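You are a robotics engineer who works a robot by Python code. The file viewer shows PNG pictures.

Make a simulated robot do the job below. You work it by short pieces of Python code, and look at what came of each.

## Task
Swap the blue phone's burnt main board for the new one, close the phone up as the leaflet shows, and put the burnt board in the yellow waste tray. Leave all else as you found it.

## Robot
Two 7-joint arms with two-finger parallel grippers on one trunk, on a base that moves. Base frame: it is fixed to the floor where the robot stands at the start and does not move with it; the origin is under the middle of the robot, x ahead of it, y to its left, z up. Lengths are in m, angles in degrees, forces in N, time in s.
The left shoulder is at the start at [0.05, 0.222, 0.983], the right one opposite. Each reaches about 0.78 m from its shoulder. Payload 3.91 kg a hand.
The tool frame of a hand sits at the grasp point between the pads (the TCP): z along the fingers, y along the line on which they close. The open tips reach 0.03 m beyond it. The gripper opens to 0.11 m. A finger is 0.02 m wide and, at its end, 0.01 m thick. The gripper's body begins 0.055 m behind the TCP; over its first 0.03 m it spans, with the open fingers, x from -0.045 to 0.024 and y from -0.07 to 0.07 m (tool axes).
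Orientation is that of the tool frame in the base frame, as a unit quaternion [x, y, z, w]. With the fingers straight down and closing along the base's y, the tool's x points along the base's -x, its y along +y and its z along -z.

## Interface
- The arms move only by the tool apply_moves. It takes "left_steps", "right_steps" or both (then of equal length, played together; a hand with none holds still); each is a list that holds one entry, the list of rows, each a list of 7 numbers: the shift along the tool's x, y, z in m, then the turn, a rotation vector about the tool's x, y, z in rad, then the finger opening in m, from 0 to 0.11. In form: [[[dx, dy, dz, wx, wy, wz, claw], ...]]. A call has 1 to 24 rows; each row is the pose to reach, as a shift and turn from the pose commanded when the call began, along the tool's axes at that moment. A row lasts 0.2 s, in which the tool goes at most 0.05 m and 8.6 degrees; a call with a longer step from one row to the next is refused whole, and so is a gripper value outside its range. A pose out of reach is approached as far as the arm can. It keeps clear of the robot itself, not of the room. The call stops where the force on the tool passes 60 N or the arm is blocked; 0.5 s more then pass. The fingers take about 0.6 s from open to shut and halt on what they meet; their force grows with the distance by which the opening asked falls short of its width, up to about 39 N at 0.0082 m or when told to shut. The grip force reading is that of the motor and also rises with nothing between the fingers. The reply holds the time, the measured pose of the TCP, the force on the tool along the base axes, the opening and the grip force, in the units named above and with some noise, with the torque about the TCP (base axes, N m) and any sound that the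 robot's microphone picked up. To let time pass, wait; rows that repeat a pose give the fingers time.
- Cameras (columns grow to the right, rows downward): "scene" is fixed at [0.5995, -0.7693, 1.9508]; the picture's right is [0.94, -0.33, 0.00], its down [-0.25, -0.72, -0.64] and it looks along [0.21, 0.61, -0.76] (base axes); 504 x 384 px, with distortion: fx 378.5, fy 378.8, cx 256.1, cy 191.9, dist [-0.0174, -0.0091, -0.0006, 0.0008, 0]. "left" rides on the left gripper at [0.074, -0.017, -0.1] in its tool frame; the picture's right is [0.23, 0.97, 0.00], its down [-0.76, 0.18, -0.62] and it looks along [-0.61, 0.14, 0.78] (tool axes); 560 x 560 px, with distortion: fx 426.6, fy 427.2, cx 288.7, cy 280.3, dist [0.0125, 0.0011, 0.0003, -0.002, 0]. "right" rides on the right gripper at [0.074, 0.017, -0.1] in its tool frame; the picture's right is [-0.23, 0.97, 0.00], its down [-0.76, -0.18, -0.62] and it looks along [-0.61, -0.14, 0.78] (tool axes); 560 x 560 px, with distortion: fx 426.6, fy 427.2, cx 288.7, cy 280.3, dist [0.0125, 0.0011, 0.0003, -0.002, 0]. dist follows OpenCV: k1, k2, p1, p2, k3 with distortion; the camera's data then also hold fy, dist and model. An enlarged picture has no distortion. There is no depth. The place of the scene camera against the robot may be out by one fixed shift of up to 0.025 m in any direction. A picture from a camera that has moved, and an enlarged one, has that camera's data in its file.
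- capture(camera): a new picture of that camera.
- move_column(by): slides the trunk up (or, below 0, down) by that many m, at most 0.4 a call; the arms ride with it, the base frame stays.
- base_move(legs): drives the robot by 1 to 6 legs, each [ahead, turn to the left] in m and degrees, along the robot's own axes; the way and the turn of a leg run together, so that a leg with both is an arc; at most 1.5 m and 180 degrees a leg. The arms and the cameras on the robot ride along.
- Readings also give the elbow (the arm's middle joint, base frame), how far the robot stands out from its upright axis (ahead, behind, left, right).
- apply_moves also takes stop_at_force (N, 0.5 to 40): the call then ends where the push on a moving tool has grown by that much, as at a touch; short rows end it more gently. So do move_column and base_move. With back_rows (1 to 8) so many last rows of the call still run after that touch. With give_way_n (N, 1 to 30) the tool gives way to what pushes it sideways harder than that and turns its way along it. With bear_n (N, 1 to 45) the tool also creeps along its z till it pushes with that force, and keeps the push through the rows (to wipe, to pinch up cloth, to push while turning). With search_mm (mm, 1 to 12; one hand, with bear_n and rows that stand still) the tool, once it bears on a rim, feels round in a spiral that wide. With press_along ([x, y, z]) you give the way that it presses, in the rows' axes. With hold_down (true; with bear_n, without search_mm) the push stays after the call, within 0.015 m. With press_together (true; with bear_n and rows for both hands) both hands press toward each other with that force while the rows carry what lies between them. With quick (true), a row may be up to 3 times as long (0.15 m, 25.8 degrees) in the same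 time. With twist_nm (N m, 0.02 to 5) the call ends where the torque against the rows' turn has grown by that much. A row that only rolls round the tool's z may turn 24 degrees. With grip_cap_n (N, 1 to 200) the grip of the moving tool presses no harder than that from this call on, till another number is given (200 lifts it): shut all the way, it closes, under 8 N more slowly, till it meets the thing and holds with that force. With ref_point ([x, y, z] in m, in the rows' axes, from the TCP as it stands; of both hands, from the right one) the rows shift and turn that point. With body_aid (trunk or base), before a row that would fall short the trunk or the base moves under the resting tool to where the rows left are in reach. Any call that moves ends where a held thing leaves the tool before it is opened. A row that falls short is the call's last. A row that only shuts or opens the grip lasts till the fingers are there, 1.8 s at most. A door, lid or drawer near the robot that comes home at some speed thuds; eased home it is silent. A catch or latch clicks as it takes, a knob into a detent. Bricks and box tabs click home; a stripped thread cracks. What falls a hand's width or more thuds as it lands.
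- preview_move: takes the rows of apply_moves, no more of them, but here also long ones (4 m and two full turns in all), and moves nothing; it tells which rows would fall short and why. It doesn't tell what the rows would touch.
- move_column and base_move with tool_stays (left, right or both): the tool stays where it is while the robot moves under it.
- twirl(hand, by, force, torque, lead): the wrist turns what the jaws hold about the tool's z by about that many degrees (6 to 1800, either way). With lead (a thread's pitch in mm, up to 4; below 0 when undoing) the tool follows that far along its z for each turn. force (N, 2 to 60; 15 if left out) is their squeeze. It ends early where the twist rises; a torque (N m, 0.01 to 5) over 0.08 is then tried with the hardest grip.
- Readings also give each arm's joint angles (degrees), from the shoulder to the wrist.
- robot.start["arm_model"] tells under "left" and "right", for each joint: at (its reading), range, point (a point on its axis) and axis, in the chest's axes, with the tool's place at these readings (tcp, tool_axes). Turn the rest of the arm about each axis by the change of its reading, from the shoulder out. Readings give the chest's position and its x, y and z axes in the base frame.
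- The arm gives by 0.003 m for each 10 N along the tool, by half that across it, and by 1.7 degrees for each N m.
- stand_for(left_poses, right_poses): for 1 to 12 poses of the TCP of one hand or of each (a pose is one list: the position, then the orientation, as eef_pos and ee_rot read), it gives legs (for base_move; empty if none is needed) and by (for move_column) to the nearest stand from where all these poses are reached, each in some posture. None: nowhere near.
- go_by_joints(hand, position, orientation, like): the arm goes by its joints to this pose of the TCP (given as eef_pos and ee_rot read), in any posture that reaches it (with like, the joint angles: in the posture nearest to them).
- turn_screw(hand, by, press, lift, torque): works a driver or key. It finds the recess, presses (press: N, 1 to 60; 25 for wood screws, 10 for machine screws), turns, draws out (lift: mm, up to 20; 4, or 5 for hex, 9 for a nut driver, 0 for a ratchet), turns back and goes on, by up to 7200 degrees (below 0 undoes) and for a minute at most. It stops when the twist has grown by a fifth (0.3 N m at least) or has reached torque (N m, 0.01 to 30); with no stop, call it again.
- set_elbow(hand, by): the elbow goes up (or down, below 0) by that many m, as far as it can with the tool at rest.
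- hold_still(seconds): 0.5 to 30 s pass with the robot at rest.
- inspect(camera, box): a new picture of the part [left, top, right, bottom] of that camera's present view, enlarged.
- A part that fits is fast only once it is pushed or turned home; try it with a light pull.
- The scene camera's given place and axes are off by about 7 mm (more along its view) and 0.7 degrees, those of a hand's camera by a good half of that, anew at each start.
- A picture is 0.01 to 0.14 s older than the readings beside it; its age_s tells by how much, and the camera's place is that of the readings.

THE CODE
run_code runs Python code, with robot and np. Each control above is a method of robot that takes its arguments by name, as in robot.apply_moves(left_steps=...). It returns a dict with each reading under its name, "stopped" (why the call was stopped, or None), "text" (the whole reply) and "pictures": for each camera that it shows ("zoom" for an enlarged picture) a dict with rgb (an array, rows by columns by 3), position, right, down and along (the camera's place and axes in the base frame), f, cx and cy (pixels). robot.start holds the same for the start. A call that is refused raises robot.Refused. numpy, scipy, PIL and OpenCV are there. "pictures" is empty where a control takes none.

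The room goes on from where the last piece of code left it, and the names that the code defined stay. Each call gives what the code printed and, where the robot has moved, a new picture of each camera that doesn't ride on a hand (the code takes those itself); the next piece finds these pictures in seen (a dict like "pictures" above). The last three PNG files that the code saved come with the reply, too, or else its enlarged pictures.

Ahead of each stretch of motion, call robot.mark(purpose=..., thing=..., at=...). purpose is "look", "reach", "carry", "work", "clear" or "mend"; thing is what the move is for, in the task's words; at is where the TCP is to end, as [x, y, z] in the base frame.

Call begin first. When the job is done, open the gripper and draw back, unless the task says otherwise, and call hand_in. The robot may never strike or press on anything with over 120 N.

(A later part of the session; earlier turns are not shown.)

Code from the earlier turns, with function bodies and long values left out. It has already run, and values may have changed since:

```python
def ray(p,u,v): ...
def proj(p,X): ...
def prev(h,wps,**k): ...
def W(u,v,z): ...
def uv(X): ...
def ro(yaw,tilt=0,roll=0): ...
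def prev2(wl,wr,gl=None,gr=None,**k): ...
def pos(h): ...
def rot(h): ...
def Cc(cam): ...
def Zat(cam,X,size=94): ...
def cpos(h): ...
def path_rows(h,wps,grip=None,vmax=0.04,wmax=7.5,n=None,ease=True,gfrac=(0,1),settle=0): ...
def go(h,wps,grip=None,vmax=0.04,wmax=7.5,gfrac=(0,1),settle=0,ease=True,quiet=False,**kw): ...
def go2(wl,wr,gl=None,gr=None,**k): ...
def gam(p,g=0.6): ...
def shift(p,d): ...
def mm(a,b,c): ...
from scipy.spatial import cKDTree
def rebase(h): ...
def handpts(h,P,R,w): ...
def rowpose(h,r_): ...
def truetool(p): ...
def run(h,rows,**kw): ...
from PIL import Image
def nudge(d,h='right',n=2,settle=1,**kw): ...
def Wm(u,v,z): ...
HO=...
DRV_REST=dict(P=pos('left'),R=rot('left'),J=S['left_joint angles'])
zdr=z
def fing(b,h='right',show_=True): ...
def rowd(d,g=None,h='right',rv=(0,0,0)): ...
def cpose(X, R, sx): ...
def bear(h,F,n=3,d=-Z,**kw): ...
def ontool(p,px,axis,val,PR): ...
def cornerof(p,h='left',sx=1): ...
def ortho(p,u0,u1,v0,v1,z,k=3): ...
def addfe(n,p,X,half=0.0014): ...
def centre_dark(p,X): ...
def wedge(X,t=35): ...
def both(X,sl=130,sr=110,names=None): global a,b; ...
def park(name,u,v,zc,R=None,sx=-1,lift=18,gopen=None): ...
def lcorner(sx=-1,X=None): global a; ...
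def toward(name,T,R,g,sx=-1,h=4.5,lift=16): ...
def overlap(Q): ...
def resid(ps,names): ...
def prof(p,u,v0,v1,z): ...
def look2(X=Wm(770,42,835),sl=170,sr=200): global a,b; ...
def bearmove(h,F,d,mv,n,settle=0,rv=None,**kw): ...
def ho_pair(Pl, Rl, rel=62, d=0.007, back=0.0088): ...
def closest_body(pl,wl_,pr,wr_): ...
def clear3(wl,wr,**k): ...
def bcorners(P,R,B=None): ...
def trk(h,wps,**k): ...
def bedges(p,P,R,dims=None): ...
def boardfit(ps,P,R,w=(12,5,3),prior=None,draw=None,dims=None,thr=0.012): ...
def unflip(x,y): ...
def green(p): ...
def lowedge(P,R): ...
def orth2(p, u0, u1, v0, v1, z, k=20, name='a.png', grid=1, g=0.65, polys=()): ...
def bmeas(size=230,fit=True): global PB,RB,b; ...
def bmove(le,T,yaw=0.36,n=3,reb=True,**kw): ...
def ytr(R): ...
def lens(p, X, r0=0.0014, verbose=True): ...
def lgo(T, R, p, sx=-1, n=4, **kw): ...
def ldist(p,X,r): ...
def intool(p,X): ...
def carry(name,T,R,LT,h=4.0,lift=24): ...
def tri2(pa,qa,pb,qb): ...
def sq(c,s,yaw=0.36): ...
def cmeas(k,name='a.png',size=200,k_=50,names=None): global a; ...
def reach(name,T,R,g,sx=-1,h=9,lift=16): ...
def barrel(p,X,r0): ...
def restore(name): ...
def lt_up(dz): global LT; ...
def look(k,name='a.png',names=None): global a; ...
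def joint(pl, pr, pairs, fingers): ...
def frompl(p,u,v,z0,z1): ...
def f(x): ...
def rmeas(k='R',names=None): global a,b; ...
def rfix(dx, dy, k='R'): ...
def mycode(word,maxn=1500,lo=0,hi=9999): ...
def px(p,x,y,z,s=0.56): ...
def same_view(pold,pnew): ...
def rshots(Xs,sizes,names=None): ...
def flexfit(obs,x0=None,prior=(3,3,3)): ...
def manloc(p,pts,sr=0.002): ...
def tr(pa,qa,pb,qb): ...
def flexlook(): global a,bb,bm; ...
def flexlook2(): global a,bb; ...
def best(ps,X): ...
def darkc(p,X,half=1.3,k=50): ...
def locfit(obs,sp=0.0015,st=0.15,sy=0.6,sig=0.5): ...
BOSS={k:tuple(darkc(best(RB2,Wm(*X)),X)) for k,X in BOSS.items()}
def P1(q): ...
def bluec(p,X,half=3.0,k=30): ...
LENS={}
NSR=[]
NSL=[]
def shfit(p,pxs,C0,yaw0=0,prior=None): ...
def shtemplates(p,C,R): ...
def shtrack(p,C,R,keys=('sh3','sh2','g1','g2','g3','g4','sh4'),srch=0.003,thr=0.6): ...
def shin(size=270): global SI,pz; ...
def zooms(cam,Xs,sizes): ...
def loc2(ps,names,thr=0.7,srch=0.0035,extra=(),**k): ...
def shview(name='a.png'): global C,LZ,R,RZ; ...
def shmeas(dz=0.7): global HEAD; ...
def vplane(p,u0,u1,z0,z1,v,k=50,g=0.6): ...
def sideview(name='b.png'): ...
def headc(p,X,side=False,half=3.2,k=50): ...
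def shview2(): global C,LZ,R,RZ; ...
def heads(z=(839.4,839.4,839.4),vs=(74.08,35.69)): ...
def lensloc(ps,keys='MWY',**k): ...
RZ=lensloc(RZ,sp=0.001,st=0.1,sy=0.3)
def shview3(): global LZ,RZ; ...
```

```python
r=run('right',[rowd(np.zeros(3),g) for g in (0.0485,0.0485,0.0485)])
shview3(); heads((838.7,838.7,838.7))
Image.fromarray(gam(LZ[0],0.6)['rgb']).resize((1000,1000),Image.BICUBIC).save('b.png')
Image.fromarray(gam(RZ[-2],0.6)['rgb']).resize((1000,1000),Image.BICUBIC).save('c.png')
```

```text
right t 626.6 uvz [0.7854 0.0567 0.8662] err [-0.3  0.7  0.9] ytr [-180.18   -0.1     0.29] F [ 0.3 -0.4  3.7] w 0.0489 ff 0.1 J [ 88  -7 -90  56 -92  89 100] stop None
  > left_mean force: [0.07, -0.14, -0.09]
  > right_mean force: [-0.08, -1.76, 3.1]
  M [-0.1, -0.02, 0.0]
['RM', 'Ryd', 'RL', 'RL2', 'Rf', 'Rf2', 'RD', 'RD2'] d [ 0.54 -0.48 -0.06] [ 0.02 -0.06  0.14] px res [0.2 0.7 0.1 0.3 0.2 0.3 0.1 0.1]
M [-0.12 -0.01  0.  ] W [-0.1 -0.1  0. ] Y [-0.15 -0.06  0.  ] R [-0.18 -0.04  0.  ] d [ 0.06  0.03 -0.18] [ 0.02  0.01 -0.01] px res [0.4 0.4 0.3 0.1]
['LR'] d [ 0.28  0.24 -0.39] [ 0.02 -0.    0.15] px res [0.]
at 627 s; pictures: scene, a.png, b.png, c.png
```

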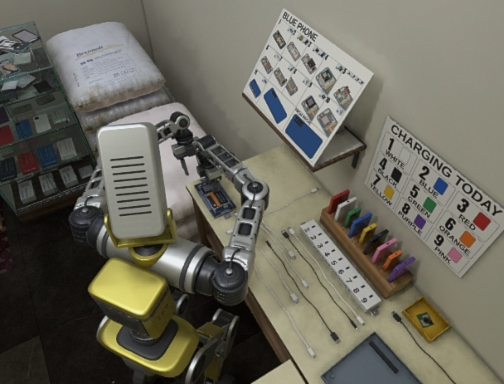

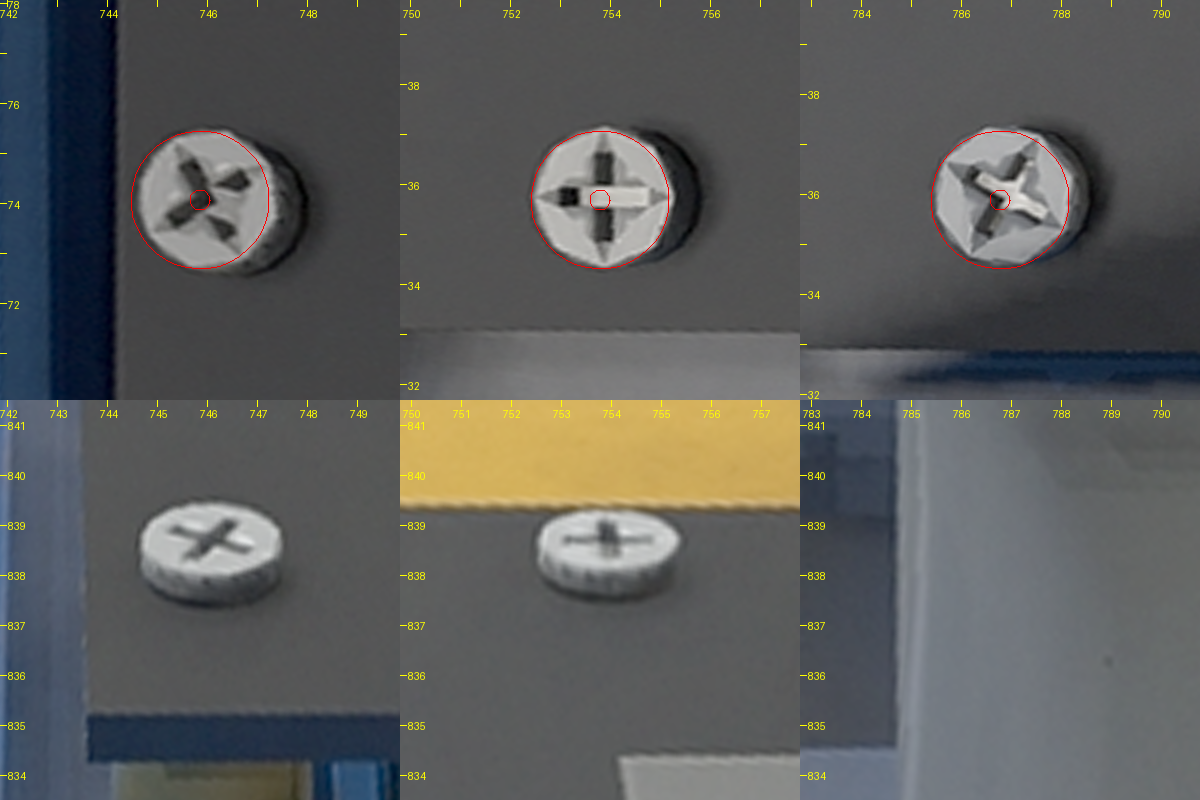

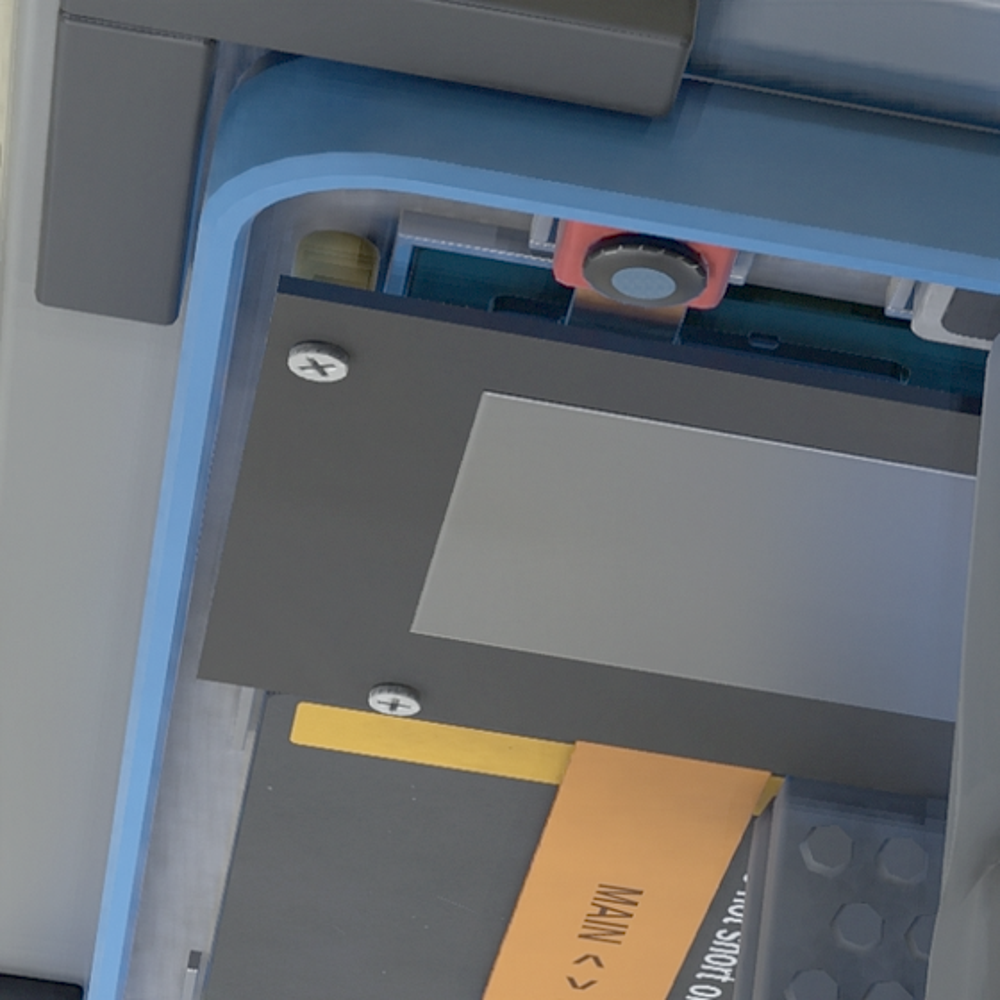

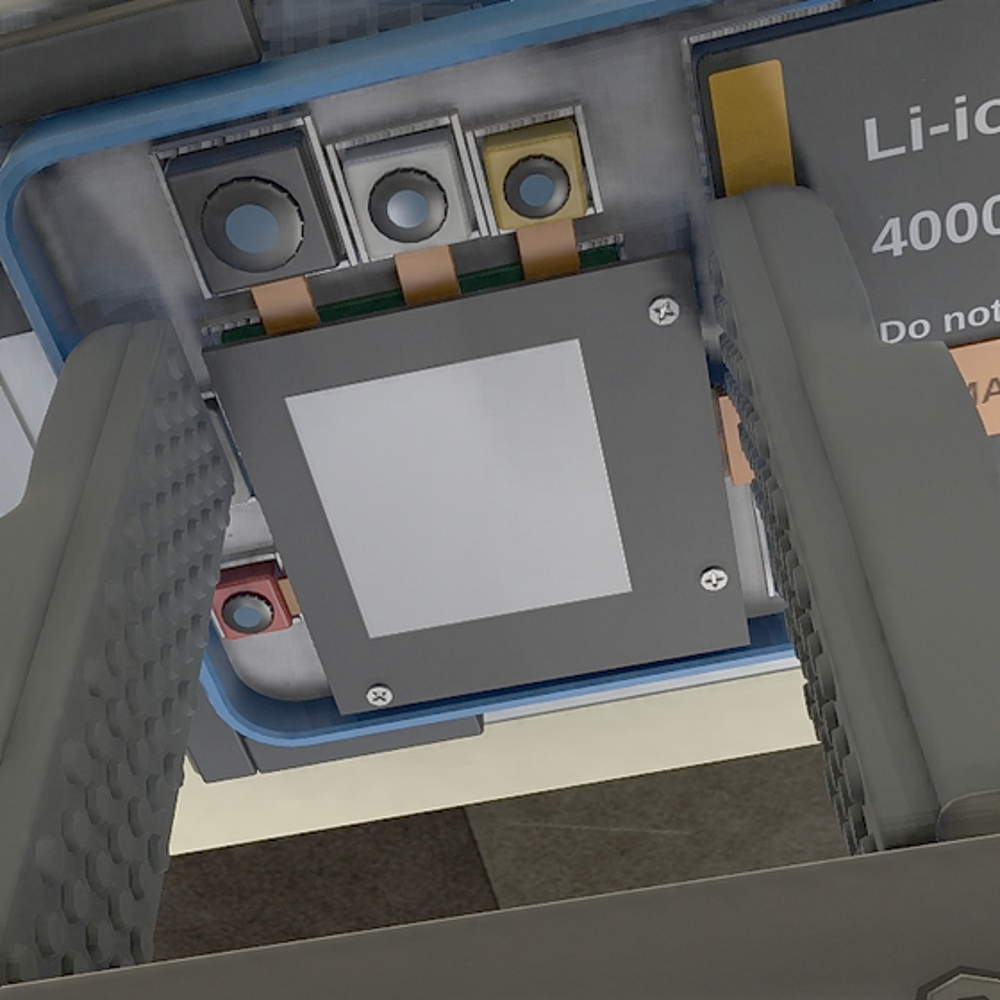

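```python
robot.mark(purpose='work',thing='shield, pressed home',at=[float(x) for x in Wm(767.5,56,866.8)])
rows=[rowd(mm(0,0,3.0),0.0485),rowd(mm(-1,0,7.0),0.0485),rowd(mm(-8,0.5,8),0.030),rowd(mm(-16,0.5,7.5),0.0),rowd(mm(-18,0.5,6.5),0.0),rowd(mm(-18,0.5,6.5),0.0)]
r=run('right',rows)
RZ=loc2(zooms('right',[Wm(801,58,837),Wm(797,18,837),Wm(767.5,56,838)],[130,130,270]),NSR); fing(RZ[-1])
Image.fromarray(gam(RZ[-1],0.6)['rgb']).resize((1000,1000),Image.BICUBIC).save('c.png')
```

```text
right t 628.0 uvz [0.7667 0.0596 0.8719] err [-0.9  3.1  0.1] ytr [-180.22   -0.36   -0.31] F [-0.2 -0.4 -0.8] w 0.0 ff 29.7 J [ 89  -7 -90  59 -92  89 103] stop None
  M [0.03, 0.02, 0.02]
['RM', 'Ryb', 'Ryd', 'RL', 'RL2', 'Rf', 'Rf2', 'RD', 'RD2'] d [ 1.03 -2.27 -0.14] [ 0.02 -0.    0.27] px res [0.1 0.3 0.3 0.1 0.4 0.3 0.2 0.3 0.1]
pad corners [[777.5, 57.15, 842.29], [758.21, 57.14, 842.17], [777.5, 57.15, 842.29], [758.21, 57.14, 842.17]] mid [767.85  57.14 842.23]
at 628 s; pictures: scene, c.png
```

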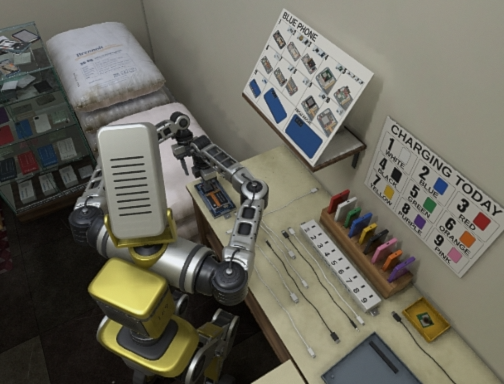

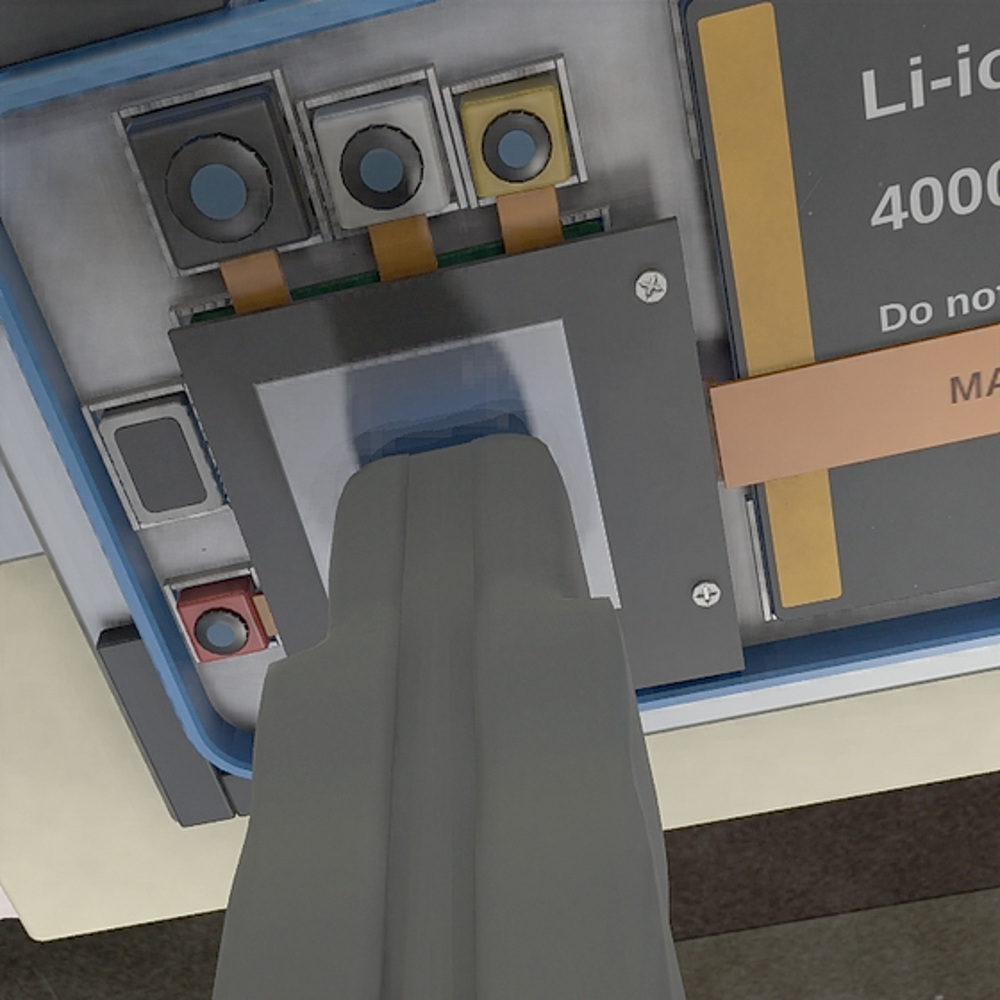

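```python
r=bear('right',7,n=7)
RZ=loc2(zooms('right',[Wm(801,58,837),Wm(797,18,837),Wm(745.8,74,838),Wm(753.8,35.7,838),Wm(786.8,35.9,838),Wm(767.5,56,838)],[130,130,94,94,94,270]),NSR); fing(RZ[-1])
LZ=loc2(zooms('left',[Wm(756,60,838),Wm(790,60,838),Wm(768,40,837)],[94,94,170]),NSL)
heads((838.7,838.7,838.7))
Image.fromarray(gam(LZ[0],0.6)['rgb']).resize((1000,1000),Image.BICUBIC).save('b.png')
```

```text
right t 629.6 uvz [0.7683 0.0577 0.8668] err [0. 0. 0.] ytr [-180.22   -0.34   -0.3 ] F [ 0.  -1.   6.5] w 0.0 ff 30.6 J [ 88  -7 -91  59 -92  89 103] stop None
  > left_mean force: [0.08, 0.07, 0.02]
  > right_mean force: [0.21, -0.62, 4.73]
  > heard: snap
['RM', 'Ryb', 'Ryd', 'RL', 'RL2', 'Rf', 'Rf2', 'RD', 'RD2'] d [-0.63 -0.81 -0.38] [ 0.17 -0.03  0.2 ] px res [0.5 0.8 0.2 0.2 0.6 0.2 0.3 0.1 0.3]
pad corners [[777.55, 57.09, 836.93], [758.26, 57.1, 836.79], [777.55, 57.09, 836.93], [758.26, 57.1, 836.79]] mid [767.91  57.1  836.86]
['LR', 'LM'] d [ 0.34 -0.4  -0.34] [0.01 0.01 0.09] px res [0. 0.]
at 630 s; pictures: scene, a.png, b.png
```

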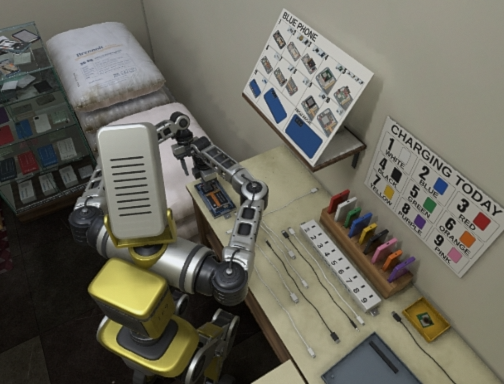

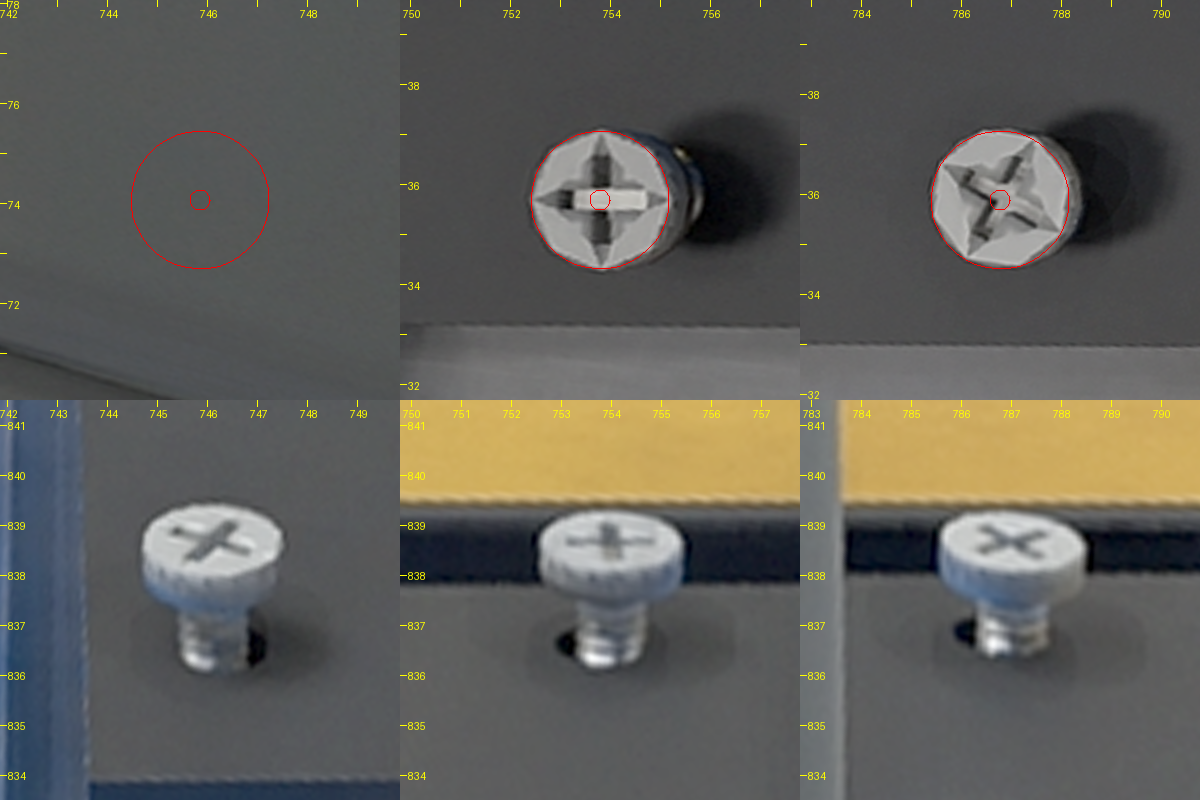

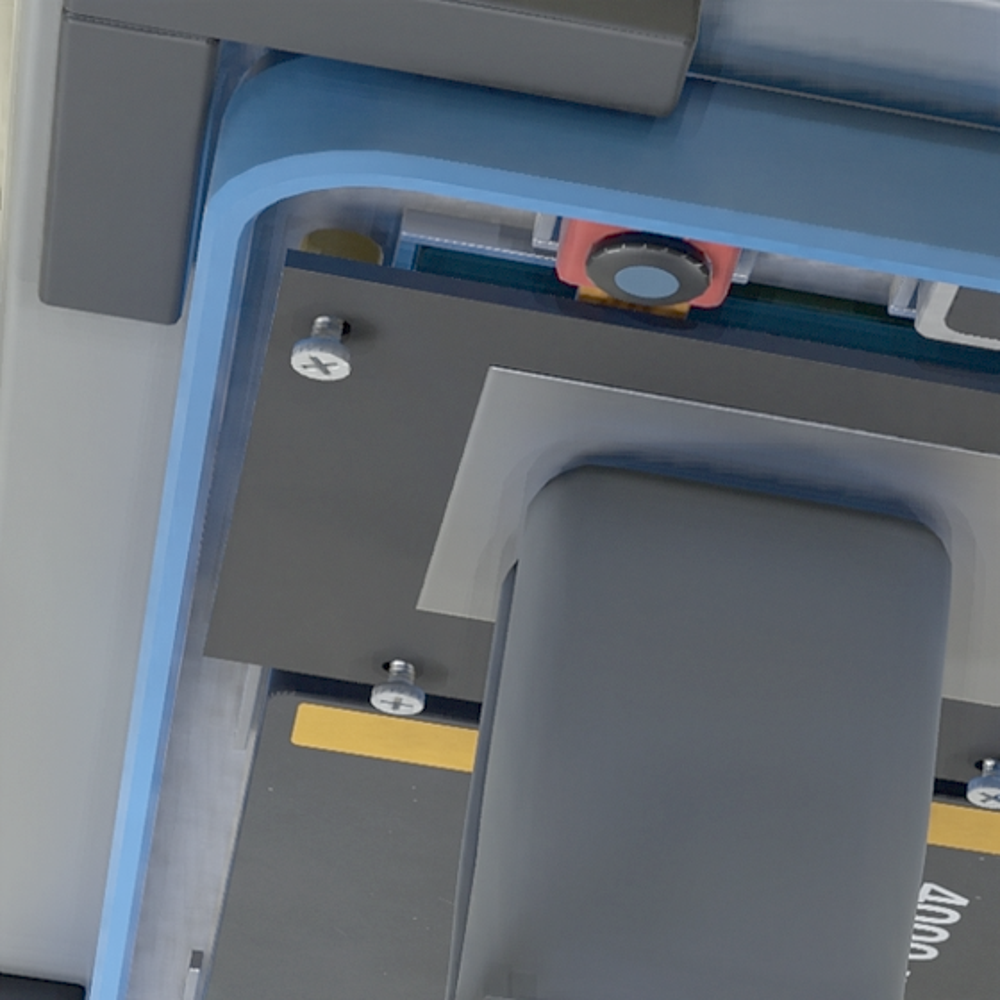

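```python
print((uv(DRV_REST['P'])*1000).round(1),ytr(DRV_REST['R']),np.round(DRV_REST['J']))
print({k:((uv(v)*1000).round(1) if k[0]=='p' else (ytr(v) if k[0]=='r' else np.round(v))) for k,v in HO.items()})
Image.fromarray(gam(zdr,0.7)['rgb']).resize((1000,1000),Image.BICUBIC).save('a.png')
rebase('left'); rebase('right'); pl,pr=pos('left'),pos('right')
RHO=ro(-120); CB=Wm(800,-10,950); PHO=CB+mm(0,0,-11.5+59.2); fw=-RHO.apply([1,0,0]); PW=PHO+fw*0.065+mm(0,0,12)
PD_,RD_=DRV_REST['P'],DRV_REST['R']
wr=[(pr+mm(0,-1,16),None,0.014),(Wm(770,10,925),ro(-165),0.045),(PW,RHO,0.045)]
wl=[(pl+mm(2,3,4),ro(-86,19),0.003),(Wm(800,160,895),ro(-50,8),0.04),(PD_+mm(-4,6,30),RD_,0.035),(PD_+mm(0,0,12),RD_,0.015)]
clear3(wl,wr,gl=0.014,gr=0.03); prev2(wl,wr,gl=0.014,gr=0.03); trk('right',wr+[(PHO,RHO)]); trk('left',wl)
```

```text
[849.3  98.5 850.5] [-11.9  -0.2  -0.1] [  93.    9. -107.   53.  102.  -79.   -6.]
{'pl': array([781.4,   1.3, 962.4]), 'rl': array([-30. ,  90.1,   0.3]), 'pr': array([ 802. ,   -9.6, 1012.8]), 'rr': array([-74.8,  -0.2,   0. ]), 'Jl': array([ 42.,  49., -55., 114., 121., -15., -60.]), 'Jr': array([106.,   7., -90.,  74., -76.,  96.,  -1.])}
14 [19, 19, 27, 43, 53, 57, 51, 53, 67, 70, 55, 46, 45, 46]
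14 every row is in reach
right [0.768 0.057 0.883] J [ 90  -7 -90  59 -91  90 103] err 0.0 elb [ 0.81 -0.23  1.07] wr [0.77 0.06 1.07]
right [0.77  0.01  0.925] J [ 93   3 -86  75 -88  94  94] err 0.0 elb [ 0.85 -0.27  1.09] wr [0.77 0.01 1.12]
right [ 0.768 -0.066  1.01 ] J [100  15 -78  93 -80 104  57] err 0.0 elb [ 0.88 -0.32  1.13] wr [ 0.77 -0.07  1.2 ]
right [ 0.8   -0.01   0.998] J [ 99   7 -81  74 -84 103  45] err 0.0 elb [ 0.86 -0.29  1.12] wr [ 0.8  -0.01  1.19]
left [0.759 0.169 0.875] J [ 77  30 -69  62  92 -99 -92] err 0.0 elb [0.47 0.17 1.02] wr [0.75 0.23 1.06]
left [0.8   0.16  0.895] J [ 82  26 -72  65  83 -95 -49] err 0.0 elb [0.5  0.16 1.04] wr [0.78 0.18 1.08]
left [0.845 0.105 0.88 ] J [ 83  11 -75  55  77 -97  -7] err 0.0 elb [0.56 0.11 1.04] wr [0.85 0.1  1.07]
left [0.849 0.099 0.862] J [ 81  10 -76  54  76 -95  -6] err 0.0 elb [0.56 0.11 1.03] wr [0.85 0.1  1.05]
at 630 s; pictures: scene, a.png
```

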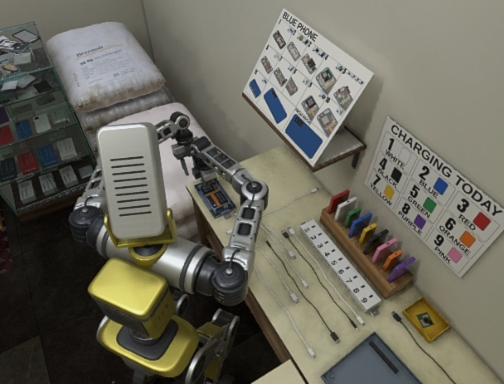

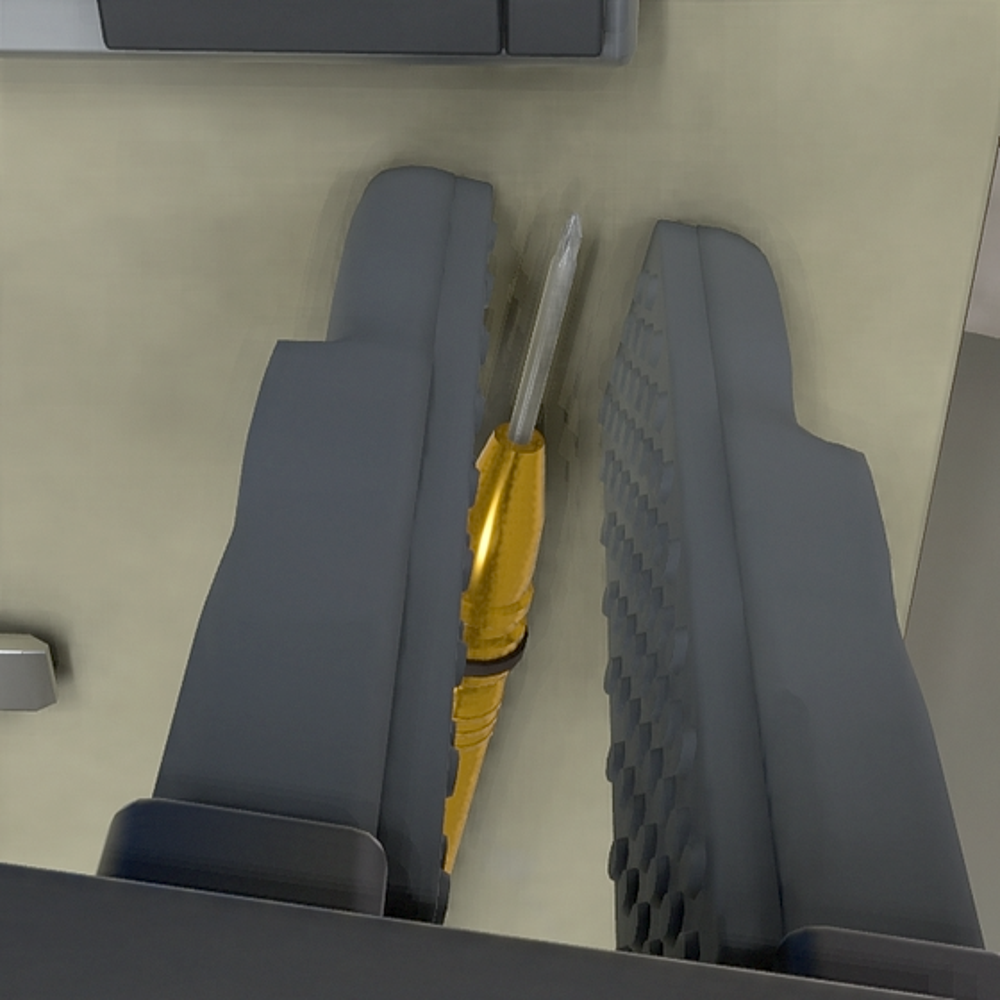

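```python
robot.mark(purpose='reach',thing='screwdriver',at=[float(x) for x in PD_])
go2(wl,wr,gl=0.014,gr=0.03,gfrac=(0.2,0.8),settle=1)
zd=Zat('left',pos('left')+rot('left').apply([-0.015,0,0.038]),220)
Image.fromarray(gam(zd,0.7)['rgb']).resize((1000,1000),Image.BICUBIC).save('a.png')
c=Cc('right'); Image.fromarray(gam(c,0.7)['rgb']).resize((1120,1120),Image.BICUBIC).save('b.png')
```

```text
left t 632.8 uvz [0.8494 0.0988 0.8624] err [ 0.1  0.3 -0.1] ytr [-11.69  -0.27   0.04] F [ 0.6 -0.2  0.5] w 0.0136 ff 0.1 J [ 80  10 -74  54  74 -96  -6] stop None
right t 632.8 uvz [ 0.7666 -0.0658  1.0073] err [-0.9  0.5 -2.4] ytr [-120.01    0.23   -0.08] F [-1.   0.3  0.1] w 0.0302 ff 0.0 J [102  15 -82  93 -78 101  57] stop None
at 633 s; pictures: scene, a.png, b.png
```

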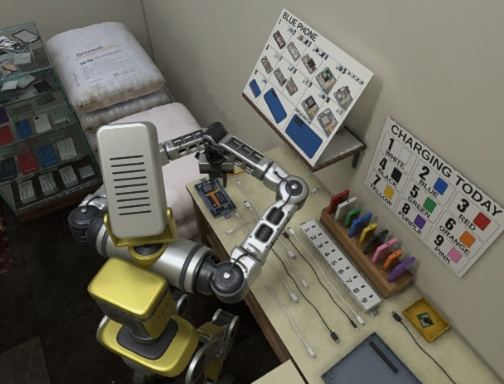

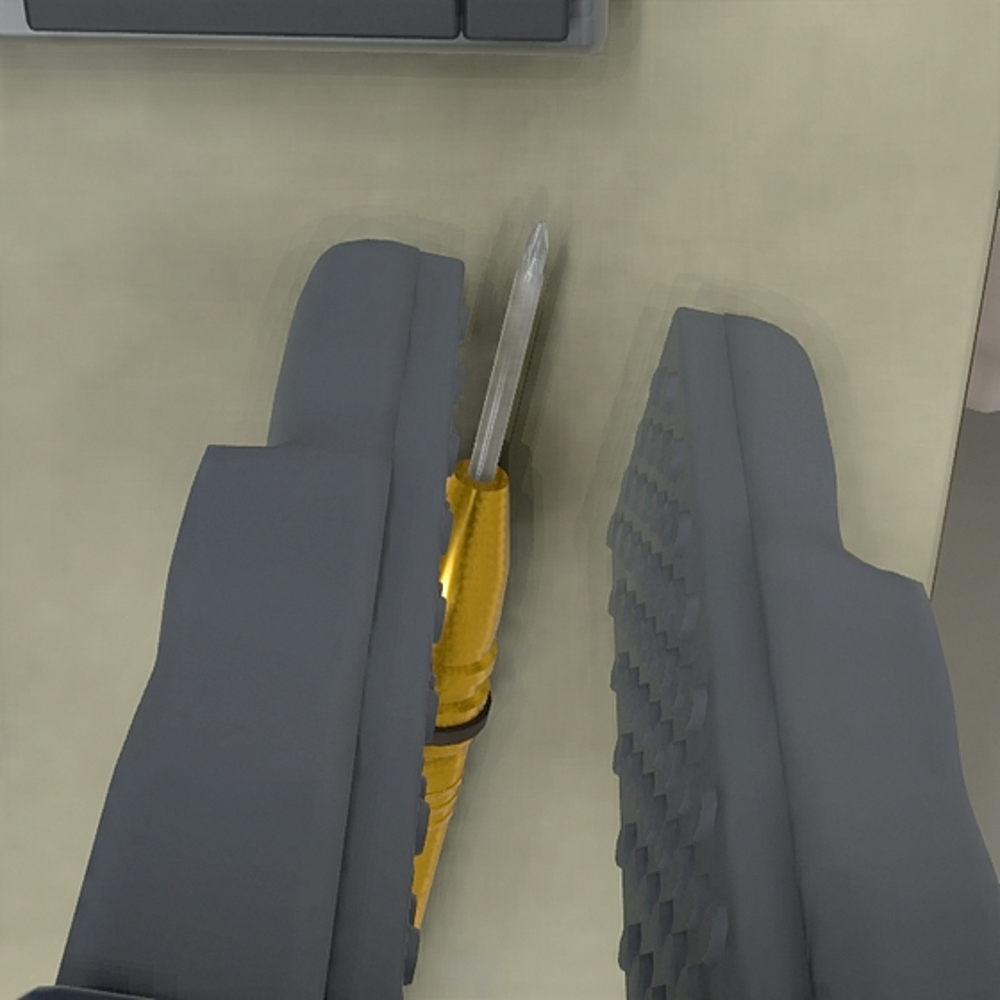

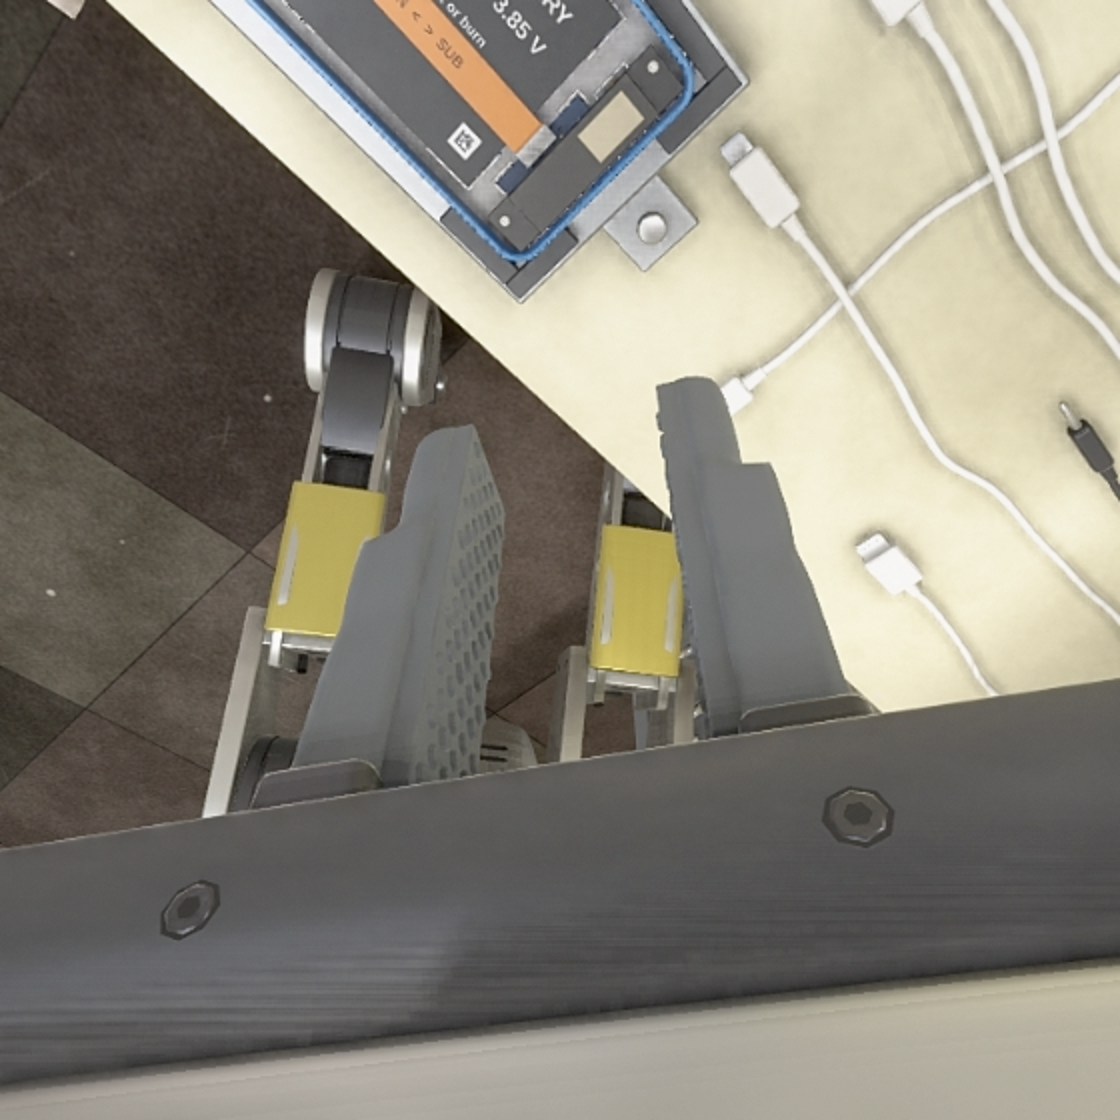

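```python
def intool_plane(p,q,axis,val):
    P,R=truetool(p); o,d=ray(p,*P1(q)); o=R.inv().apply(o-P); d=R.inv().apply(d); return (o+d*(val-o[axis])/d[axis])*1000
for z in (0.024,0.025,0.026,0.027):
    A=intool_plane(zdr,(576,213),2,z); B_=intool_plane(zdr,(521,440),2,z); print('old',A.round(2),B_.round(2),np.linalg.norm(A-B_).round(2))
for z in (0.036,0.037,0.038,0.039):
    A=intool_plane(zd,(543,222),2,z); B_=intool_plane(zd,(483,477),2,z); print('now',A.round(2),B_.round(2),np.linalg.norm(A-B_).round(2))
for qa,qb in(((576,213),(543,222)),((521,440),(483,477))): print(tr(zdr,qa,zd,qb))
print(uv(truetool(zd)[0])*1000,uv(truetool(zdr)[0])*1000)
```

```text
old [11.54 -0.51 24.  ] [-11.25  -0.11  24.  ] 22.79
old [11.02 -0.39 25.  ] [-11.95   0.02  25.  ] 22.98
old [10.51 -0.26 26.  ] [-12.66   0.14  26.  ] 23.17
old [10.   -0.14 27.  ] [-13.36   0.27  27.  ] 23.36
now [10.79 -2.46 36.  ] [-11.71  -2.25  36.  ] 22.51
now [10.32 -2.36 37.  ] [-12.36  -2.15  37.  ] 22.68
now [ 9.85 -2.26 38.  ] [-13.    -2.05  38.  ] 22.85
now [ 9.38 -2.16 39.  ] [-13.64  -1.95  39.  ] 23.03
(array([846.24,  99.35, 808.83]), array([-7. ,  2.5]))
(array([868.19,  94.52, 813.68]), array([-6.2,  1.4]))
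[849.3576  98.8256 862.4   ] [848.6511  97.7343 849.7   ]
at 633 s; pictures: none, as the robot has not moved
```

```python
rebase('left'); d=rot('left').apply([-0.0009,-0.0021,0.0118]); p0=pos('left')
go('left',[(p0+d*[1,1,0.6],None,0.004),(p0+d,None,0.003)],grip=0.008,stop_at_force=2.5,settle=1)
zd=Zat('left',pos('left')+rot('left').apply([-0.015,0,0.026]),220)
Image.fromarray(gam(zd,0.7)['rgb']).resize((1000,1000),Image.BICUBIC).save('a.png')
```

```text
left t 634.0 uvz [0.8505 0.0993 0.8518] err [0.7 2.7 1.2] ytr [-11.75  -0.21   0.02] F [ 0.2 -0.2 -0.6] w 0.0096 ff 0.1 J [ 79   9 -75  53  73 -95  -6] stop None
at 634 s; pictures: scene, a.png
```

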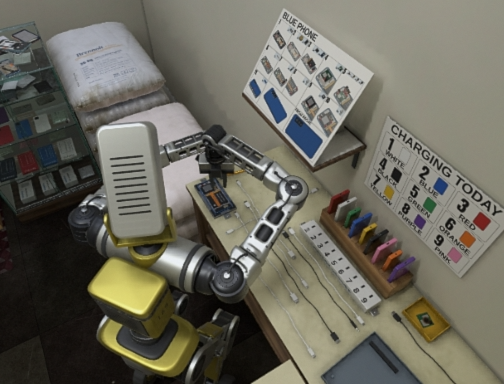

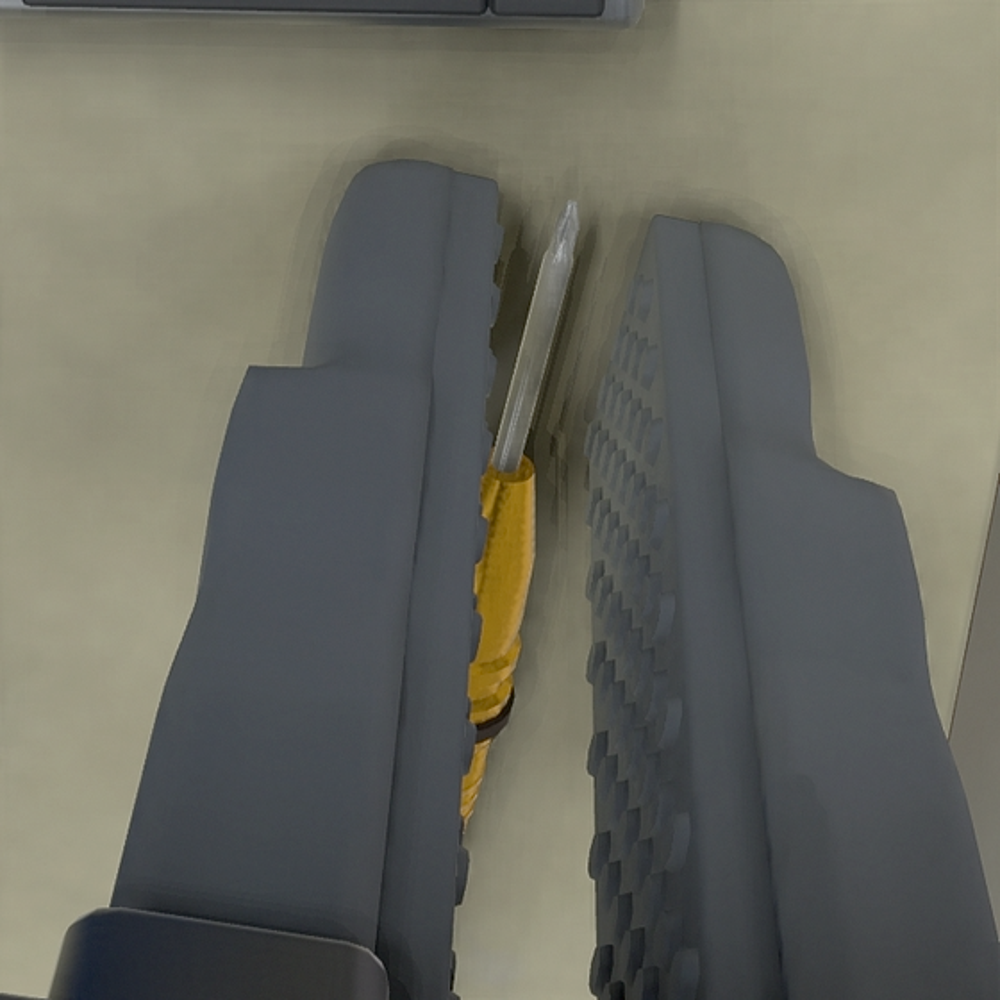

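```python
for z in (0.026,0.027,0.028):
    A=intool_plane(zd,(573,200),2,z); B_=intool_plane(zd,(506,469),2,z); print('now',A.round(2),B_.round(2),np.linalg.norm(A-B_).round(2))
rows=[rowd(mm(0,0,-0.4),0.006,'left'),rowd(mm(0,0,-0.6),0.0,'left')]
r=run('left',rows+[rows[-1]]*2)
zd1=Zat('left',pos('left')+rot('left').apply([-0.015,0,0.026]),220)
Image.fromarray(gam(zd1,0.7)['rgb']).resize((1000,1000),Image.BICUBIC).save('a.png')
```

```text
now [11.26 -0.67 26.  ] [-11.85  -0.44  26.  ] 23.11
now [10.75 -0.55 27.  ] [-12.55  -0.32  27.  ] 23.3
now [10.25 -0.43 28.  ] [-13.24  -0.2   28.  ] 23.49
left t 635.2 uvz [0.8506 0.0991 0.8516] err [0.9 2.5 1.6] ytr [-11.74  -0.2    0.02] F [ 0.5 -0.6 -0.2] w 0.0007 ff 39.2 J [ 79   9 -75  53  73 -94  -6] stop None
  > left_mean force: [0.11, -0.15, 0.05]
  > right_mean force: [0.16, -0.04, -0.13]
  M [-0.02, 0.0, -0.04]
at 635 s; pictures: scene, a.png
```

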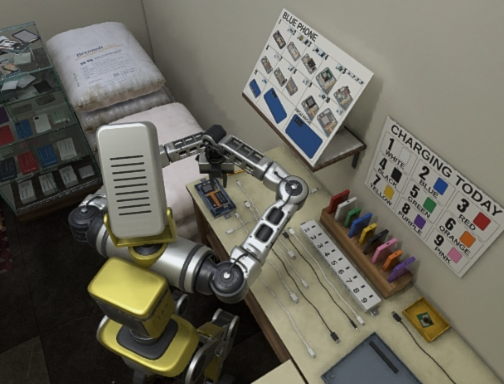

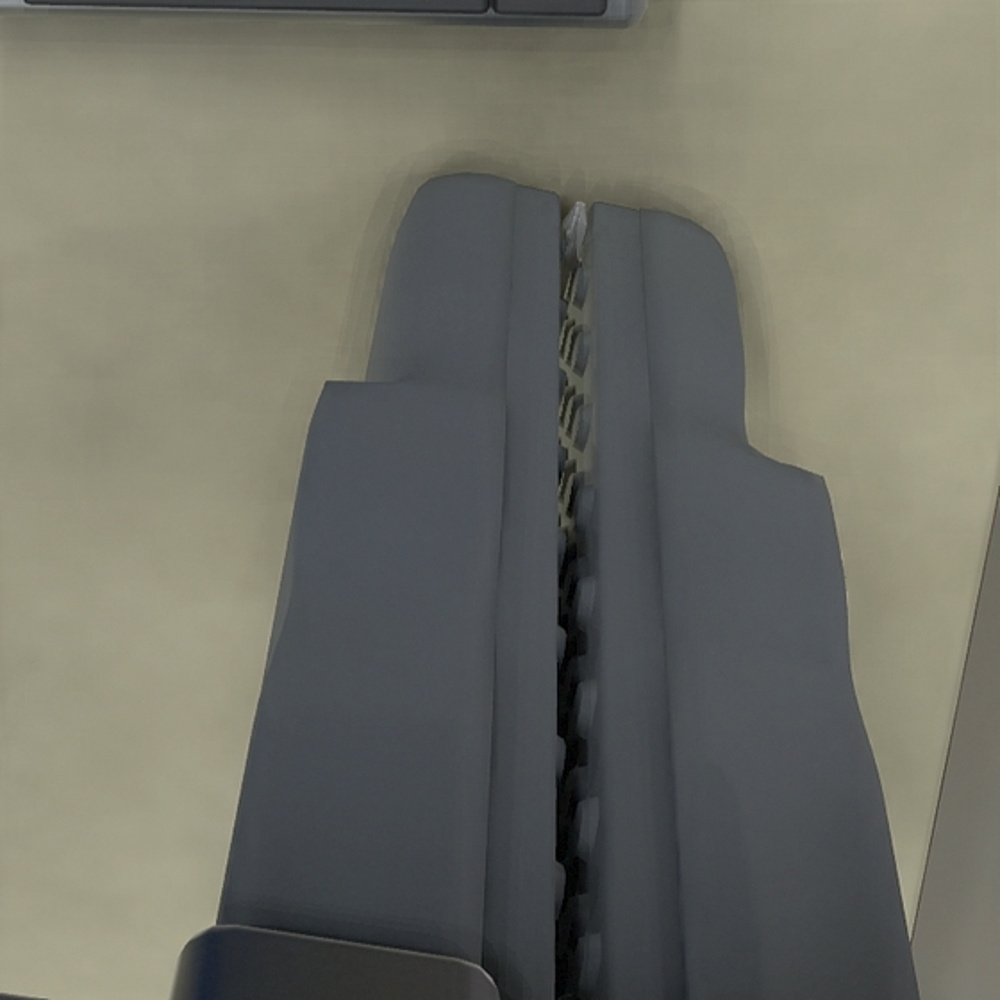

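```python
rebase('left'); rebase('right'); p0=pos('left')
RLH=ro(-30,90); PLH=CB-RLH.apply([0,0,0.0265])
wl=[(p0+mm(0,0,12),None,0.012),(W(0.846,0.097,0.885),ro(-13,8)),(W(0.822,0.07,0.922),ro(-19,38)),(PLH+mm(4,14,0),ro(-28,82)),(PLH,RLH)]
wr=[(cpos('right'),None)]
clear3(wl,wr); r=prev('left',wl)
HRp=cKDTree(handpts('right',pos('right'),rot('right'),0.03)); dm=[]
for ra in path_rows('left',wl):
    Pl,Rl=rowpose('left',ra); D=Pl+Rl.apply([[x,0,0.027] for x in np.arange(-0.103,0.01,0.005)]); dm.append(int(HRp.query(D)[0].min()*1000))
print(dm)
if 'every row is in reach' in r['text'] and min(dm)>25:
    robot.mark(purpose='carry',thing='screwdriver, passing it to the right hand',at=[float(x) for x in PLH])
    go('left',wl,settle=1)
    pl_=Zat('left',CB+mm(0,0,25),300); Image.fromarray(gam(pl_,0.7)['rgb']).resize((1000,1000),Image.BICUBIC).save('a.png')
    pr_=Cc('right'); Image.fromarray(gam(pr_,0.7)['rgb']).resize((1000,1000),Image.BICUBIC).save('b.png')
```

```text
14 [46, 42, 44, 51, 60, 62, 53, 48, 42, 41, 44, 50, 49, 43]
14 every row is in reach
[225, 213, 201, 189, 175, 159, 134, 110, 86, 65, 51, 42, 38, 36]
left t 638.7 uvz [0.776  0.0023 0.9471] err [-1.  -1.  -2.9] ytr [-29.83  89.91   0.07] F [-0.6  0.7 -0.2] w 0.0007 ff 39.0 J [ 31  43 -42 114 106 -23 -50] stop None
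at 639 s; pictures: scene, a.png, b.png
```

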